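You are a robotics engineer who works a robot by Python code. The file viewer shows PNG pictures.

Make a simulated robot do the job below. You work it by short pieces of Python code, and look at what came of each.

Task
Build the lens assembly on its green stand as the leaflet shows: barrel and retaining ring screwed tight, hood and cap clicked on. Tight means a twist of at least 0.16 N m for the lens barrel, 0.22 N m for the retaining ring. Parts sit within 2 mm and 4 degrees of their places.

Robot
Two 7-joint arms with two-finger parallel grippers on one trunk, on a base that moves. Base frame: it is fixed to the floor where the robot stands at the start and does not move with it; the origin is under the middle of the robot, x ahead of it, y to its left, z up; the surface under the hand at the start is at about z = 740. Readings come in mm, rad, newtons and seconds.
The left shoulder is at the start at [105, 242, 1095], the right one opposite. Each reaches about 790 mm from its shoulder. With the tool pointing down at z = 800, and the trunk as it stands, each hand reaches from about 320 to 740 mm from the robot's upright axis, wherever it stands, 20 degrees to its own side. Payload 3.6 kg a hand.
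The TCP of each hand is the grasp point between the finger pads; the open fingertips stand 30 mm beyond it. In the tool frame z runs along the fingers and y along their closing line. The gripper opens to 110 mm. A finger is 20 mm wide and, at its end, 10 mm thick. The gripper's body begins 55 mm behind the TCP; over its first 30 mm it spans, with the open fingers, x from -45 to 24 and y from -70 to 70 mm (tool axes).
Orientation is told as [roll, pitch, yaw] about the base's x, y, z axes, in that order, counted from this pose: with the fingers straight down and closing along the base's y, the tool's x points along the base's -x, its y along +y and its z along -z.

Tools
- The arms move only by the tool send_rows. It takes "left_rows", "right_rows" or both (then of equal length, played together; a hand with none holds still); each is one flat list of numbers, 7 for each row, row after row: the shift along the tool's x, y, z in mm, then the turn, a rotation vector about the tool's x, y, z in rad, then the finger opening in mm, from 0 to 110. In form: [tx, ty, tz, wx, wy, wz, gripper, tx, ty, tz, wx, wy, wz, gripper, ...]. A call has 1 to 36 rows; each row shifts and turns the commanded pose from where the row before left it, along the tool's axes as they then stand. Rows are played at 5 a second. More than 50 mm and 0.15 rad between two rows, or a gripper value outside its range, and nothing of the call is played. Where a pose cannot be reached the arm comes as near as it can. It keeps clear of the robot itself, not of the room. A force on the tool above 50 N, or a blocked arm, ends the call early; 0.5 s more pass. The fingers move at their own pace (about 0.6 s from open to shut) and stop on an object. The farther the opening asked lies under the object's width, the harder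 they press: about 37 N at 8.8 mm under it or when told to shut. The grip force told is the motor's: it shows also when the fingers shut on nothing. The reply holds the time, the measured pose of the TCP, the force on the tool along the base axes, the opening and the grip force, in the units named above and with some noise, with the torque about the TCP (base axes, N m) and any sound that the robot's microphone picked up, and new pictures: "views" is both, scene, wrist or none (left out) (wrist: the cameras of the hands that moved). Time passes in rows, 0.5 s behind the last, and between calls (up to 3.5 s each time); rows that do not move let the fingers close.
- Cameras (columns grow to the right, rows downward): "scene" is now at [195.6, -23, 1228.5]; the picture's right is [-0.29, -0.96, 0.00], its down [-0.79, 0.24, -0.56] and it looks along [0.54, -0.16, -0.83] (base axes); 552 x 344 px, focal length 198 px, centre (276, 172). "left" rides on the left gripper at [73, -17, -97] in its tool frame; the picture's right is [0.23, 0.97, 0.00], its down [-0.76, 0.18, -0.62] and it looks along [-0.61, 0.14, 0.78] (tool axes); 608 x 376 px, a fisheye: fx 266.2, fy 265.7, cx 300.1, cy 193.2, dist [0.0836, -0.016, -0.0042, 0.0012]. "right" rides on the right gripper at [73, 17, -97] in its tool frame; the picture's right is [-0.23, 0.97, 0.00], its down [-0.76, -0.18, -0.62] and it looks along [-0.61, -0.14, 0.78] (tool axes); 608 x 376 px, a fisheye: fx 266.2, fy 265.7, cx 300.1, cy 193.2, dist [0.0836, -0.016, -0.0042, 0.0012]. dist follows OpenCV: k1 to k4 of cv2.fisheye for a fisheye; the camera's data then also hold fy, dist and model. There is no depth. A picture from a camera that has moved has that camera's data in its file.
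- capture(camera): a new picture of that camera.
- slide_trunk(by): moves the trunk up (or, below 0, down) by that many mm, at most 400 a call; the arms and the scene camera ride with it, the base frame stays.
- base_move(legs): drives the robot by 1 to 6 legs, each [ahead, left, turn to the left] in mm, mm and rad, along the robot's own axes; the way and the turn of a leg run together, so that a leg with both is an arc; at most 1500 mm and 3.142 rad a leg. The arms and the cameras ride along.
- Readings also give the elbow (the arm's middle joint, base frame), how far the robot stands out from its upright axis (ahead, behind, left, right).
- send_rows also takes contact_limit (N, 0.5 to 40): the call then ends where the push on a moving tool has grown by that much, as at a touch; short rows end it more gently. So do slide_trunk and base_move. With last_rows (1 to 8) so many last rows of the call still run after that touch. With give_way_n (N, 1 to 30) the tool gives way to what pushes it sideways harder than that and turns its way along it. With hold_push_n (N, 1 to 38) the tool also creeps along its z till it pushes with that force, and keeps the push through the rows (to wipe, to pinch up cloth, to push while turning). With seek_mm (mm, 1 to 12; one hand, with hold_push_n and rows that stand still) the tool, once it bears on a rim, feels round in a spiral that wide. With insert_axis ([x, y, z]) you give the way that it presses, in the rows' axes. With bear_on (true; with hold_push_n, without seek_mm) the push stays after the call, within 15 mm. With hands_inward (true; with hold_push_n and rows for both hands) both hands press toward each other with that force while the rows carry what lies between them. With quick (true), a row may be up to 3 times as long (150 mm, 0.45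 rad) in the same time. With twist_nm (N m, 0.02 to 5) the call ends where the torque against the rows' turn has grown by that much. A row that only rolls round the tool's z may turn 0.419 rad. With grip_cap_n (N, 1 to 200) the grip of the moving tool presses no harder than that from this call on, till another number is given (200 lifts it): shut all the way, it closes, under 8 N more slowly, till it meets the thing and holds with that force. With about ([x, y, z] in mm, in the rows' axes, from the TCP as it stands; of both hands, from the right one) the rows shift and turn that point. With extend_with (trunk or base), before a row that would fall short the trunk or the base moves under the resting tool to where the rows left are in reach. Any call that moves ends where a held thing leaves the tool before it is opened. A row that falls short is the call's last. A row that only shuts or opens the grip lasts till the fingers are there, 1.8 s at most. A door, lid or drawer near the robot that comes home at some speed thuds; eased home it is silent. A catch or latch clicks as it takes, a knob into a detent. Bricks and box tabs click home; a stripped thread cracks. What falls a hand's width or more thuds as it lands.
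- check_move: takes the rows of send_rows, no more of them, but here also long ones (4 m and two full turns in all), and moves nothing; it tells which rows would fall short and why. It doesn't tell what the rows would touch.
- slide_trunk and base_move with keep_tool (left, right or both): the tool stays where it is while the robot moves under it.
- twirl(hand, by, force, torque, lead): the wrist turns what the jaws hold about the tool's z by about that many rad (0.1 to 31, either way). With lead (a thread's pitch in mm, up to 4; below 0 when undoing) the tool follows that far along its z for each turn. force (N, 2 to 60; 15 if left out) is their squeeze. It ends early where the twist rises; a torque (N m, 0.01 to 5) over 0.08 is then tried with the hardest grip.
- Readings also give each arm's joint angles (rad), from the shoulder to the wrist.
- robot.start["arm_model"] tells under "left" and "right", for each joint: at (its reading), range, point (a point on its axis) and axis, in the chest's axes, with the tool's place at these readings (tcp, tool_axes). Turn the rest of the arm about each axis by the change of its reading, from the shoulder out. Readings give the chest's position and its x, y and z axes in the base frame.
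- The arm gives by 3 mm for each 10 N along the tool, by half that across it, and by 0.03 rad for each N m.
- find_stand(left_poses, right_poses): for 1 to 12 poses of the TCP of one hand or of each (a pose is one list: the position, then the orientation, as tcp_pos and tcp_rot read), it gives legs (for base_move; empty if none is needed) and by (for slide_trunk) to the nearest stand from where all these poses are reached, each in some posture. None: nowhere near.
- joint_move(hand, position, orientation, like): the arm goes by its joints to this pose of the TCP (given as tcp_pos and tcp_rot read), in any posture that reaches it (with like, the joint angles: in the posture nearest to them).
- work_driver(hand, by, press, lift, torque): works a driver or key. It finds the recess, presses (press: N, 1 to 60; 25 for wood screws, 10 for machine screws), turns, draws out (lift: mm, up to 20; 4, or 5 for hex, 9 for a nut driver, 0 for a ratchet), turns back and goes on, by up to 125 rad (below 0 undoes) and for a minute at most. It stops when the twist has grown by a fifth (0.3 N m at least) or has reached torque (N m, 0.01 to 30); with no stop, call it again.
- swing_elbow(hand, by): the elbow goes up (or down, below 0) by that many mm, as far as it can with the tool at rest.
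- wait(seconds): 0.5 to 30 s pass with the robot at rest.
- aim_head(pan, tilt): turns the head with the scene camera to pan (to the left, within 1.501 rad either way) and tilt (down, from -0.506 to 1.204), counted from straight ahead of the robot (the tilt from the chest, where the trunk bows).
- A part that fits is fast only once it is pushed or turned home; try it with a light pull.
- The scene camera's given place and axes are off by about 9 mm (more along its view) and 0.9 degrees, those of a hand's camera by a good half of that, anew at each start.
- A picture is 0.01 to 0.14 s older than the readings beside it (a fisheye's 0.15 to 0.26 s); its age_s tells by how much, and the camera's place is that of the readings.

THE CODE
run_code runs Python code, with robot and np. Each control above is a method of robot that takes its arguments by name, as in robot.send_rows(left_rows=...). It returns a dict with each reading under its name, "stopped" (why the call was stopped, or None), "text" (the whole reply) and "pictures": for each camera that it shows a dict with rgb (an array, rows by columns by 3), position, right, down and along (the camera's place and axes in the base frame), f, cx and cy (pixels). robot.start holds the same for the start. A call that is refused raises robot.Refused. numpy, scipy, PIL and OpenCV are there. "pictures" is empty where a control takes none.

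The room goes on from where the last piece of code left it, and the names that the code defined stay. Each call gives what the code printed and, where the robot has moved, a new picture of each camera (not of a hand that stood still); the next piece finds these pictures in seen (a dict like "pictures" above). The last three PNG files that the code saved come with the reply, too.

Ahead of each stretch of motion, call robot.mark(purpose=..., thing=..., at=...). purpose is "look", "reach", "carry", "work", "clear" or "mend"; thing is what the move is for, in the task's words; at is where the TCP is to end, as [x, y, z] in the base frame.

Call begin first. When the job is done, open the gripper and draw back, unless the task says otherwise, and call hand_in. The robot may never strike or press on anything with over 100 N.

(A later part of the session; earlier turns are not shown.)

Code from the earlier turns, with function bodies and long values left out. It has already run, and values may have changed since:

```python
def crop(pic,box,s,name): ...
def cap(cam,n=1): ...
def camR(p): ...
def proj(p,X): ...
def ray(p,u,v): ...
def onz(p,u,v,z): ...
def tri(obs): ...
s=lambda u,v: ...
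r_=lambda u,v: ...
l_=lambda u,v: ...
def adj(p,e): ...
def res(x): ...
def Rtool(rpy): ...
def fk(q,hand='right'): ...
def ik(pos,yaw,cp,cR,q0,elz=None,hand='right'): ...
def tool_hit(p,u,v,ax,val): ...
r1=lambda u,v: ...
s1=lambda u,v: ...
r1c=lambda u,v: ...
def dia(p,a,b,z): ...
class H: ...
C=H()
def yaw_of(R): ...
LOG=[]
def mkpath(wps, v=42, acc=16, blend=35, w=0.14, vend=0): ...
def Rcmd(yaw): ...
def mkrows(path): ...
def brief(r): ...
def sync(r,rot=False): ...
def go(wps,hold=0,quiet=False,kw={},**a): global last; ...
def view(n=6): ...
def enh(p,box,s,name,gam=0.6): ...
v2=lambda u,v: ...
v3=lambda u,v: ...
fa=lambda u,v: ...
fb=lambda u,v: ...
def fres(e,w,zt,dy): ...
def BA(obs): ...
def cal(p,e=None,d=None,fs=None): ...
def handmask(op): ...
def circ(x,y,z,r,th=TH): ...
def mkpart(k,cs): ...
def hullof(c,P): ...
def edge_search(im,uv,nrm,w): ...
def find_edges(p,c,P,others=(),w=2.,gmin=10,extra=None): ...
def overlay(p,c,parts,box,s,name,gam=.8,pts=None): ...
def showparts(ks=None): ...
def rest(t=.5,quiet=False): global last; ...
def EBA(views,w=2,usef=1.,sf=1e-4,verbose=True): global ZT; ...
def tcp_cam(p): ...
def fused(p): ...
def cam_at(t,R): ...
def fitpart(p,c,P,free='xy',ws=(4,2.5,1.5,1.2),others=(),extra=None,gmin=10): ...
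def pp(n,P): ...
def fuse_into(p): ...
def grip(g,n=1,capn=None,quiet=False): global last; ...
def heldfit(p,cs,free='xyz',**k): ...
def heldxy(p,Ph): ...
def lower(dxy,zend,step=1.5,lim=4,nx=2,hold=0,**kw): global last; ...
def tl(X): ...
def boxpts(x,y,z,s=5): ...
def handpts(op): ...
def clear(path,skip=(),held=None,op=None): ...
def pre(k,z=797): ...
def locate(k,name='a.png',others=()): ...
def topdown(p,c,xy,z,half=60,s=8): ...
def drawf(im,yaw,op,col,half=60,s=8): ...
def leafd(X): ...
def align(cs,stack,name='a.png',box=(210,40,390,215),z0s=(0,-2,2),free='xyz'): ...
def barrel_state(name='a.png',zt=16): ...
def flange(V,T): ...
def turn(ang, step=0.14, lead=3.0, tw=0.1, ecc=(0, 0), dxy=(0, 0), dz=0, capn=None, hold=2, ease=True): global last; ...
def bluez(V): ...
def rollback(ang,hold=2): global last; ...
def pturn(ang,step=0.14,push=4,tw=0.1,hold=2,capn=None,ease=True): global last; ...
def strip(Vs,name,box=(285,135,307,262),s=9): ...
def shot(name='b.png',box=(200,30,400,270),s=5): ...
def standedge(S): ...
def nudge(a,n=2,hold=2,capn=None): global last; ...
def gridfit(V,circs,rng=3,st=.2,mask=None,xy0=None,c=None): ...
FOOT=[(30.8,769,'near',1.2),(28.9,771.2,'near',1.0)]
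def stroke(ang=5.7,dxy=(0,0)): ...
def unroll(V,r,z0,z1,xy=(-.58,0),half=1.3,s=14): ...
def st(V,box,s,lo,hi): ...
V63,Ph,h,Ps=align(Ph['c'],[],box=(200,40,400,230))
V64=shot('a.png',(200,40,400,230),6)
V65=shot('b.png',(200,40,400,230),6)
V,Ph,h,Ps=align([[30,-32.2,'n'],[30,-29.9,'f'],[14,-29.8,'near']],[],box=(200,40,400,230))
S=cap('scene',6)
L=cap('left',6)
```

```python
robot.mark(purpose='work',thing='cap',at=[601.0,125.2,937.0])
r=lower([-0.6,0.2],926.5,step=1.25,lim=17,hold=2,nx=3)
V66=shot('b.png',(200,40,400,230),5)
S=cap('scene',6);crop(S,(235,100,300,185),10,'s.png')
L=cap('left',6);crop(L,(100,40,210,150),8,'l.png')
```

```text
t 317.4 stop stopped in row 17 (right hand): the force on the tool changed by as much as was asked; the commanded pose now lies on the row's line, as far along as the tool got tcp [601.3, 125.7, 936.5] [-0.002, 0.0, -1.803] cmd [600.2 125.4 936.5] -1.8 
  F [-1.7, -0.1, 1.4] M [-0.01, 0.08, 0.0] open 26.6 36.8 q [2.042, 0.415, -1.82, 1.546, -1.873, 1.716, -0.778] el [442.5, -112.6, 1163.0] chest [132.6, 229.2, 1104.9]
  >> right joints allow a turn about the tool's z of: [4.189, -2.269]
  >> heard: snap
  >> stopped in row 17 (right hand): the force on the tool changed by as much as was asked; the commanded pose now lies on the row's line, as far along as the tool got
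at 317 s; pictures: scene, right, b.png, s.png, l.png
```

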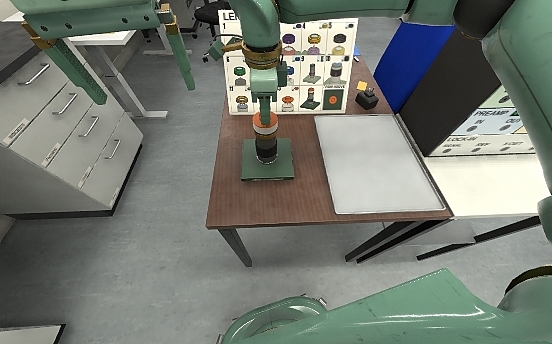

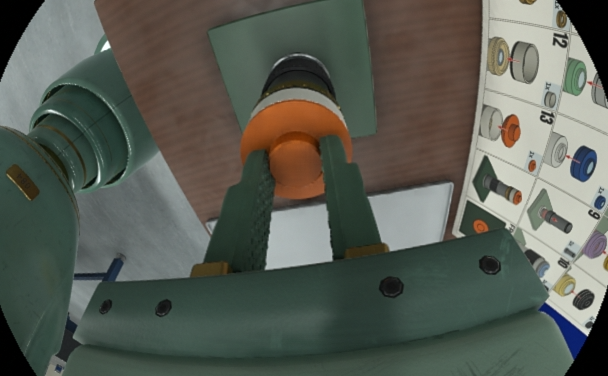

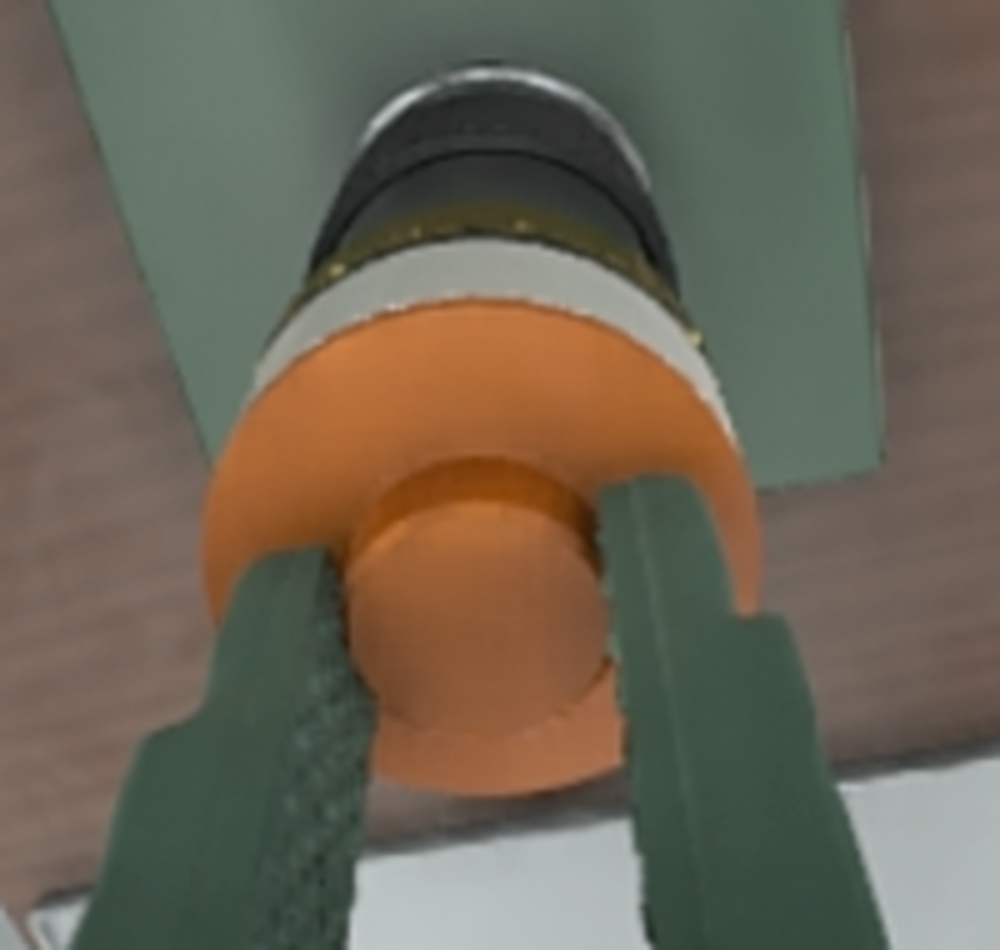

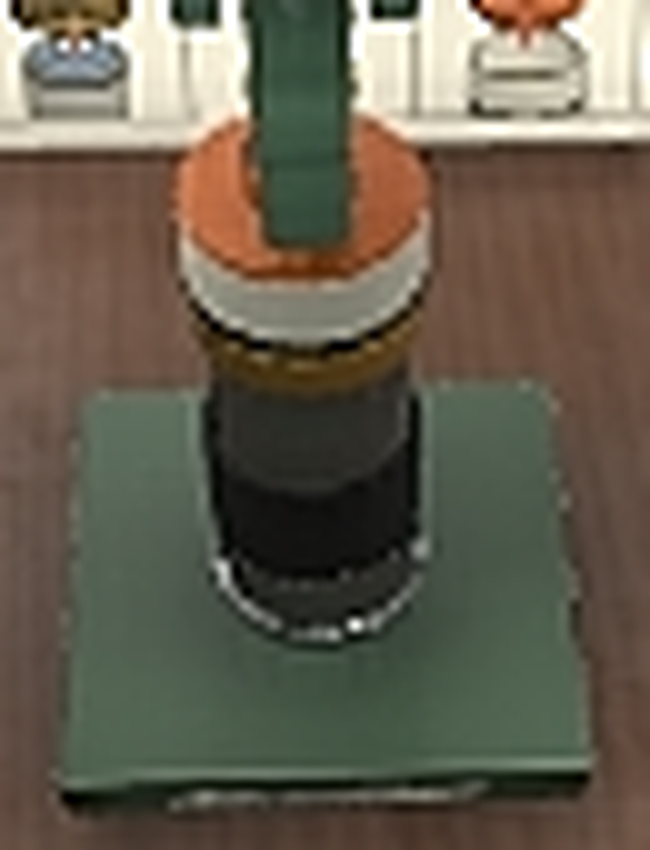

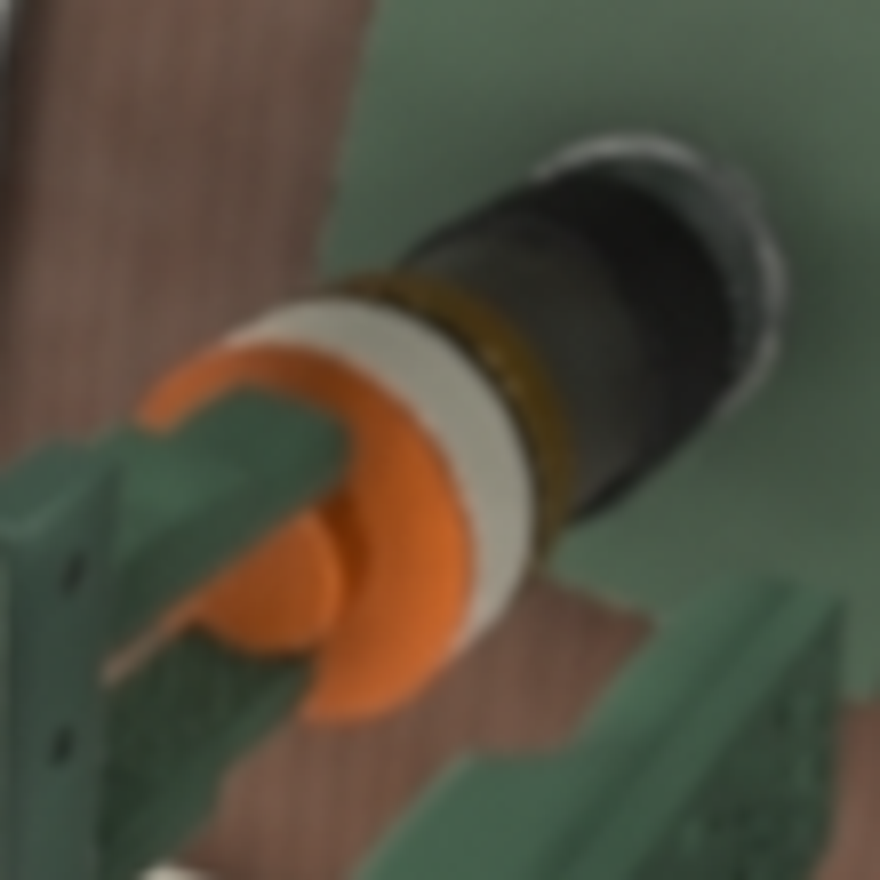

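```python
robot.mark(purpose='work',thing='cap',at=[601.0,125.5,937.5])
r=lower([0,0],937.6,step=1.2,lim=None,hold=3,nx=1)
print(r.get('right_mean force'))
```

```text
t 318.3 stop None tcp [601.4, 125.7, 936.5] [-0.002, -0.001, -1.801] cmd [600.2 125.4 937.6] -1.8 
  F [-1.6, 0.3, -2.2] M [0.04, 0.08, -0.01] open 26.6 37.0 q [2.042, 0.415, -1.82, 1.546, -1.871, 1.716, -0.78] el [442.5, -112.6, 1163.0] chest [132.9, 229.2, 1105.0]
  >> right_mean force: [-1.43, 0.07, -0.74]
  >> right joints allow a turn about the tool's z of: [4.189, -2.094]
[-1.43, 0.07, -0.74]
at 318 s; pictures: scene
```

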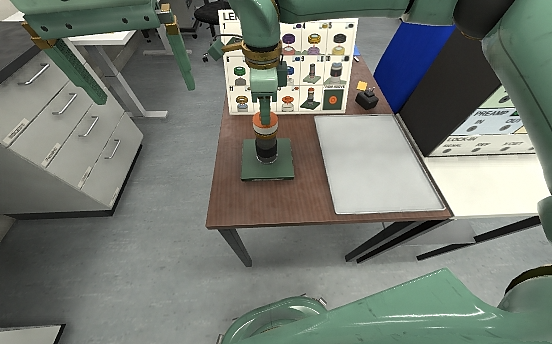

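```python
robot.mark(purpose='clear',thing='cap',at=[550,0,1015])
grip(50,1)
r=go([(600.2,125.4,1005,-1.8,60),(550,0,1015,-1.8,60)],hold=2)
S=cap('scene',8);crop(S,(235,100,300,185),10,'s.png')
L=cap('left',8);crop(L,(100,40,210,150),8,'l.png')
Rr=cap('right',8);crop(Rr,(150,0,450,200),4,'r.png')
```

```text
t 319.2 stop None tcp [601.4, 123.7, 937.2] [-0.002, -0.001, -1.801] cmd [600.2 125.4 937.6] -1.8 
  F [0.1, 0.4, 0.7] M [0.03, 0.03, -0.02] open 50.6 0.1 q [2.042, 0.417, -1.82, 1.546, -1.871, 1.716, -0.782] el [443.7, -115.5, 1162.7] chest [133.0, 229.2, 1105.0]
  >> right_mean force: [-0.67, 0.12, -0.74]
  >> right joints allow a turn about the tool's z of: [4.189, -2.094]
t 321.3 stop None tcp [551.9, 0.1, 1012.9] [-0.003, 0.0, -1.802] cmd [ 550.    0. 1015.] -1.8 
  F [0.7, -0.9, -0.3] M [-0.01, -0.01, -0.01] open 59.6 0.0 q [2.283, 0.81, -1.862, 1.829, -1.843, 1.888, -0.981] el [364.5, -219.7, 1200.5] chest [132.9, 229.1, 1105.0]
  >> right_mean force: [0.02, -0.18, 0.02]
  >> right joints allow a turn about the tool's z of: [4.538, -1.92]
at 321 s; pictures: scene, right, s.png, l.png, r.png
```

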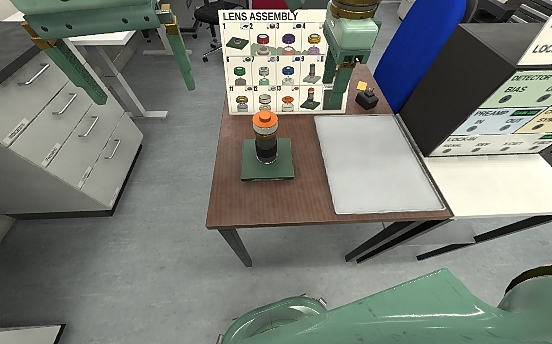

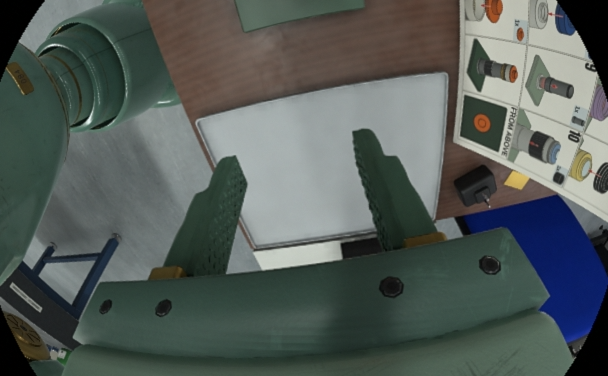

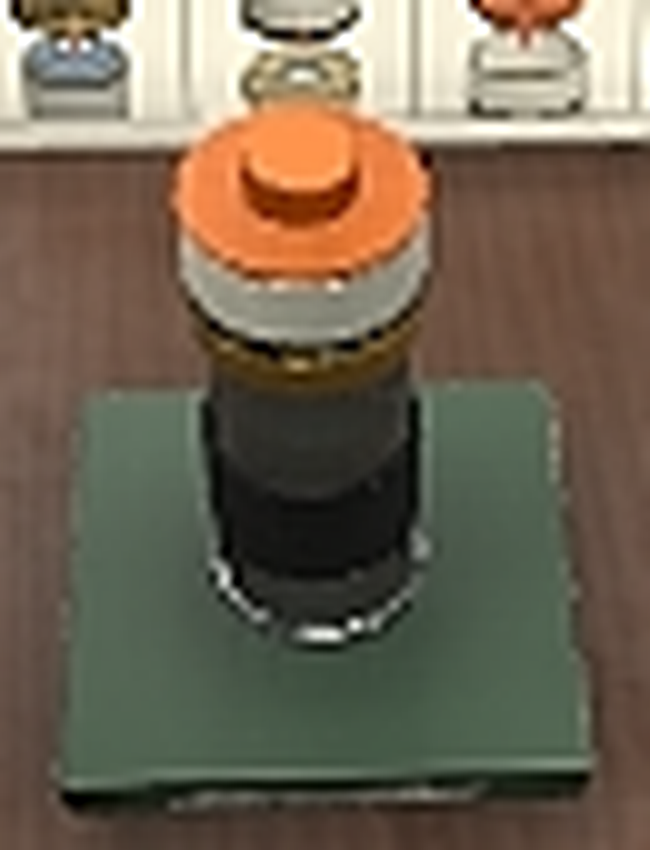

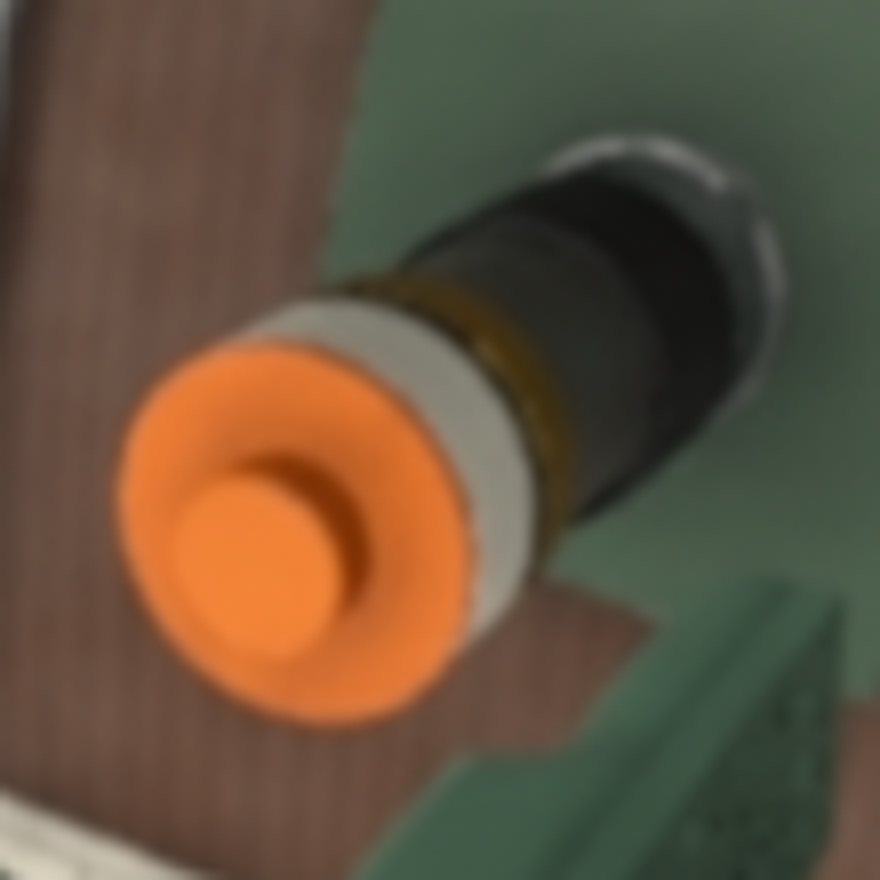

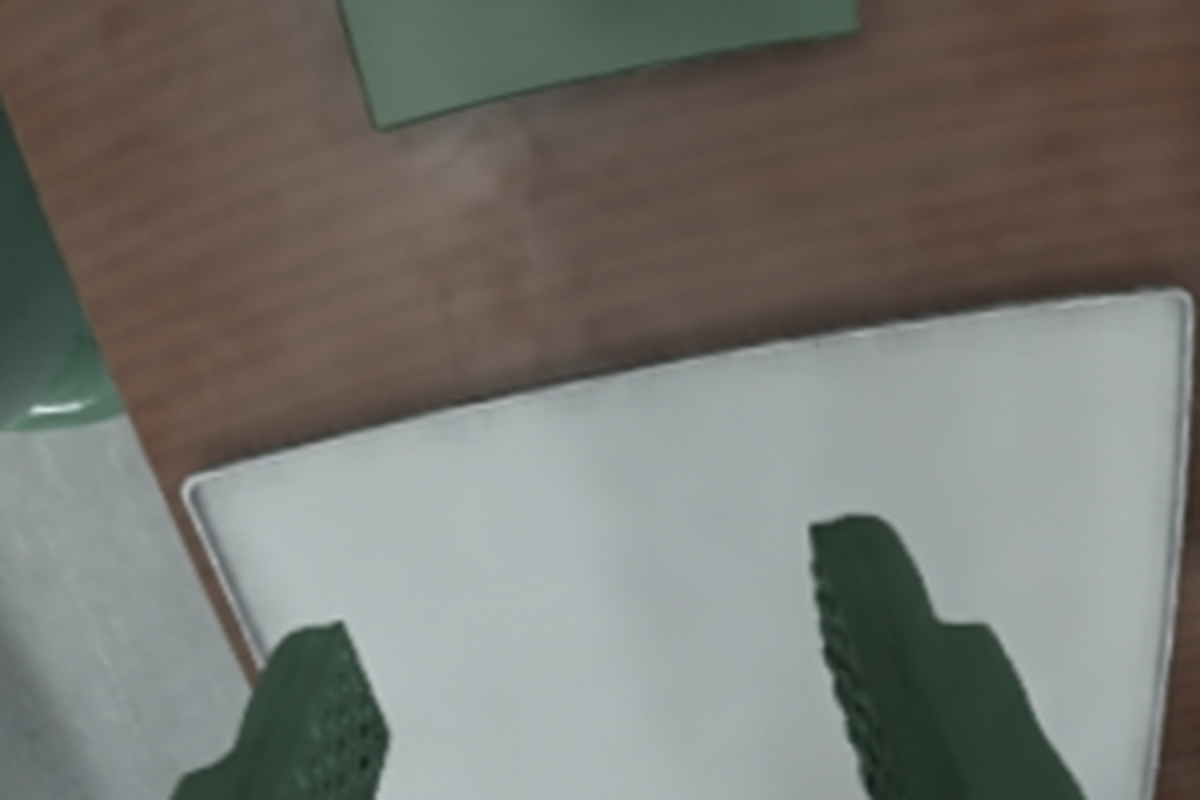

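```python
crop(Rr,(455,0,608,180),7,'r.png')
crop(S,(220,75,335,185),9,'s.png')
```

```text
at 321 s; pictures: r.png, s.png
```

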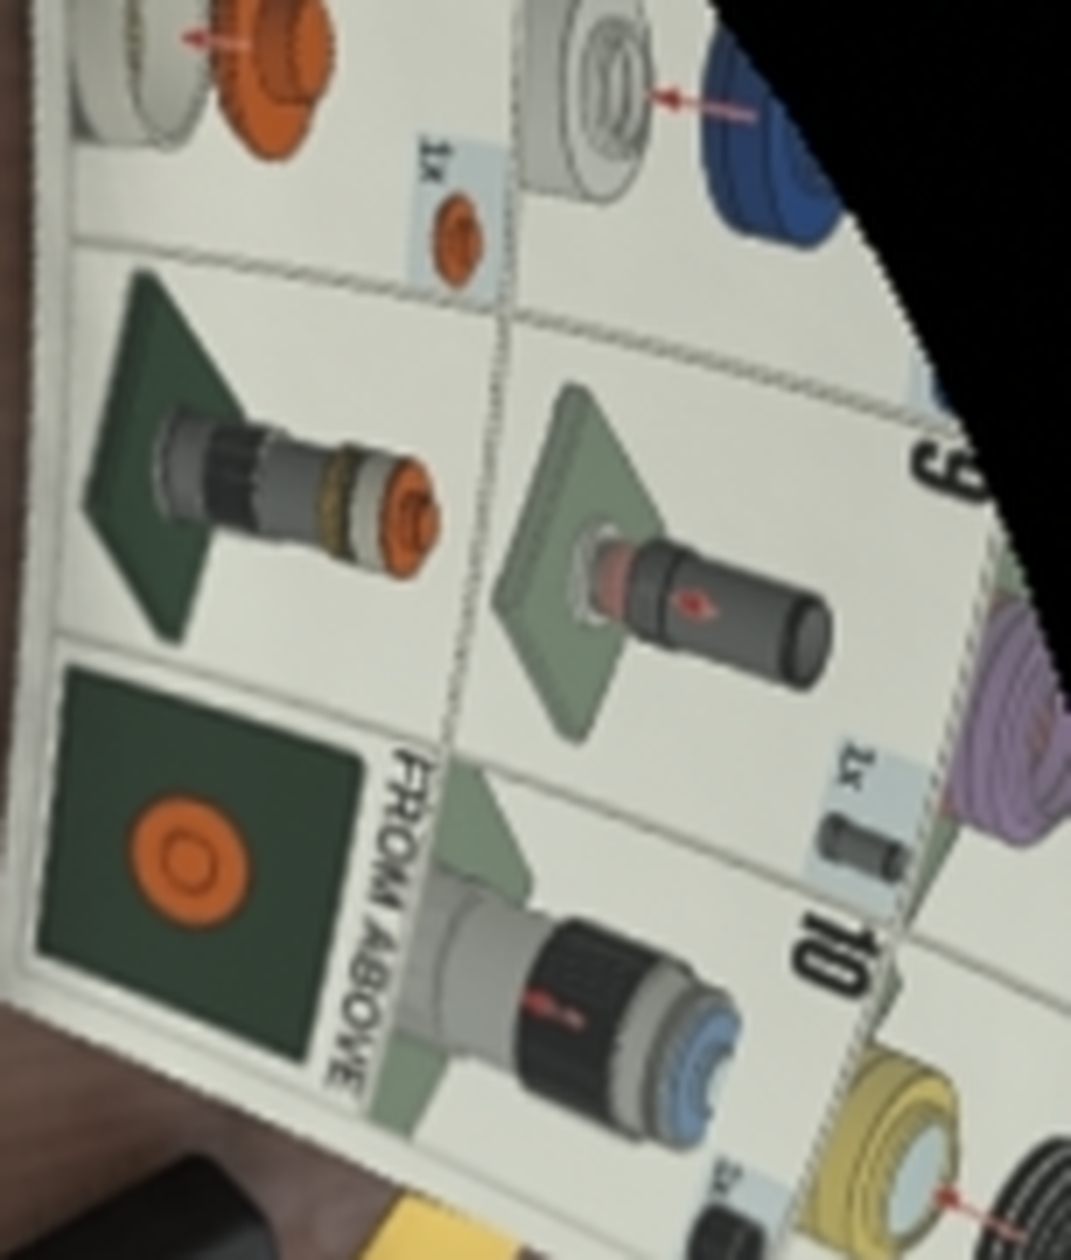

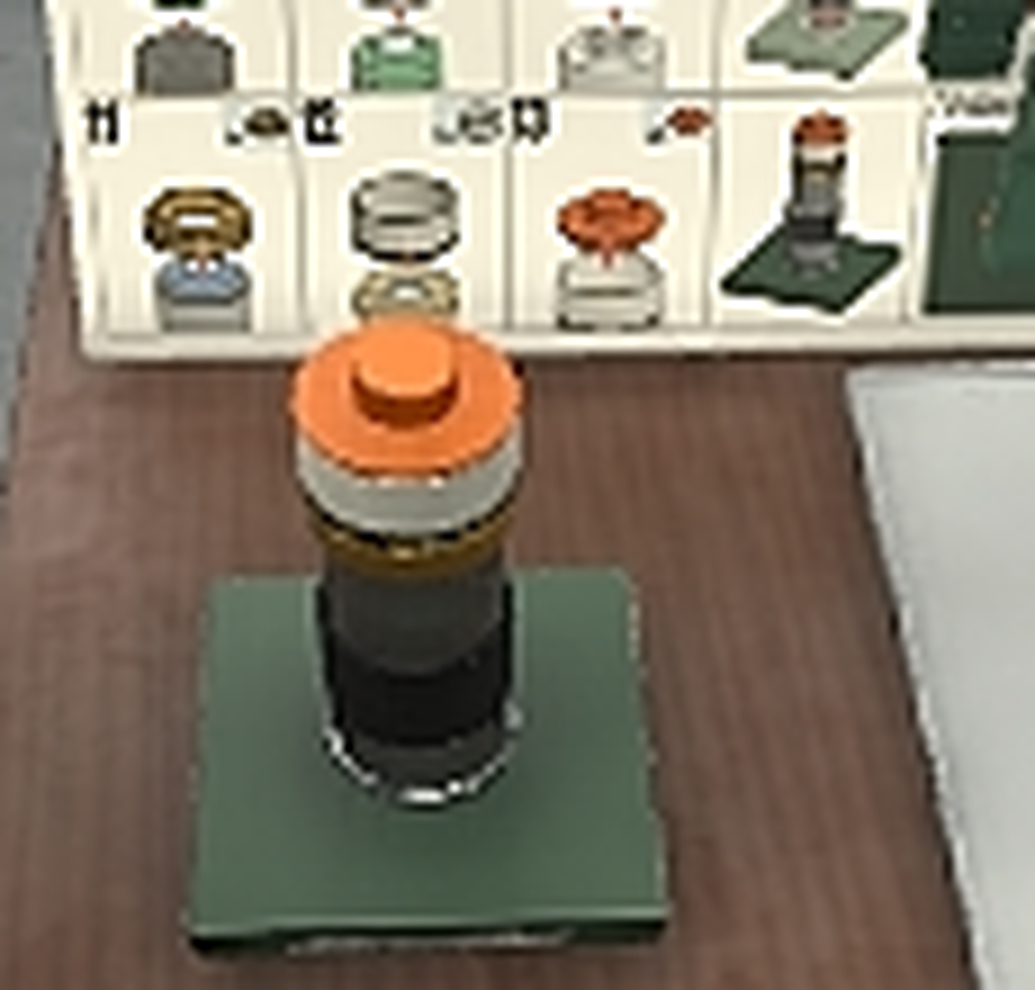

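Request:
hand_in()

```text
Handed in.
```

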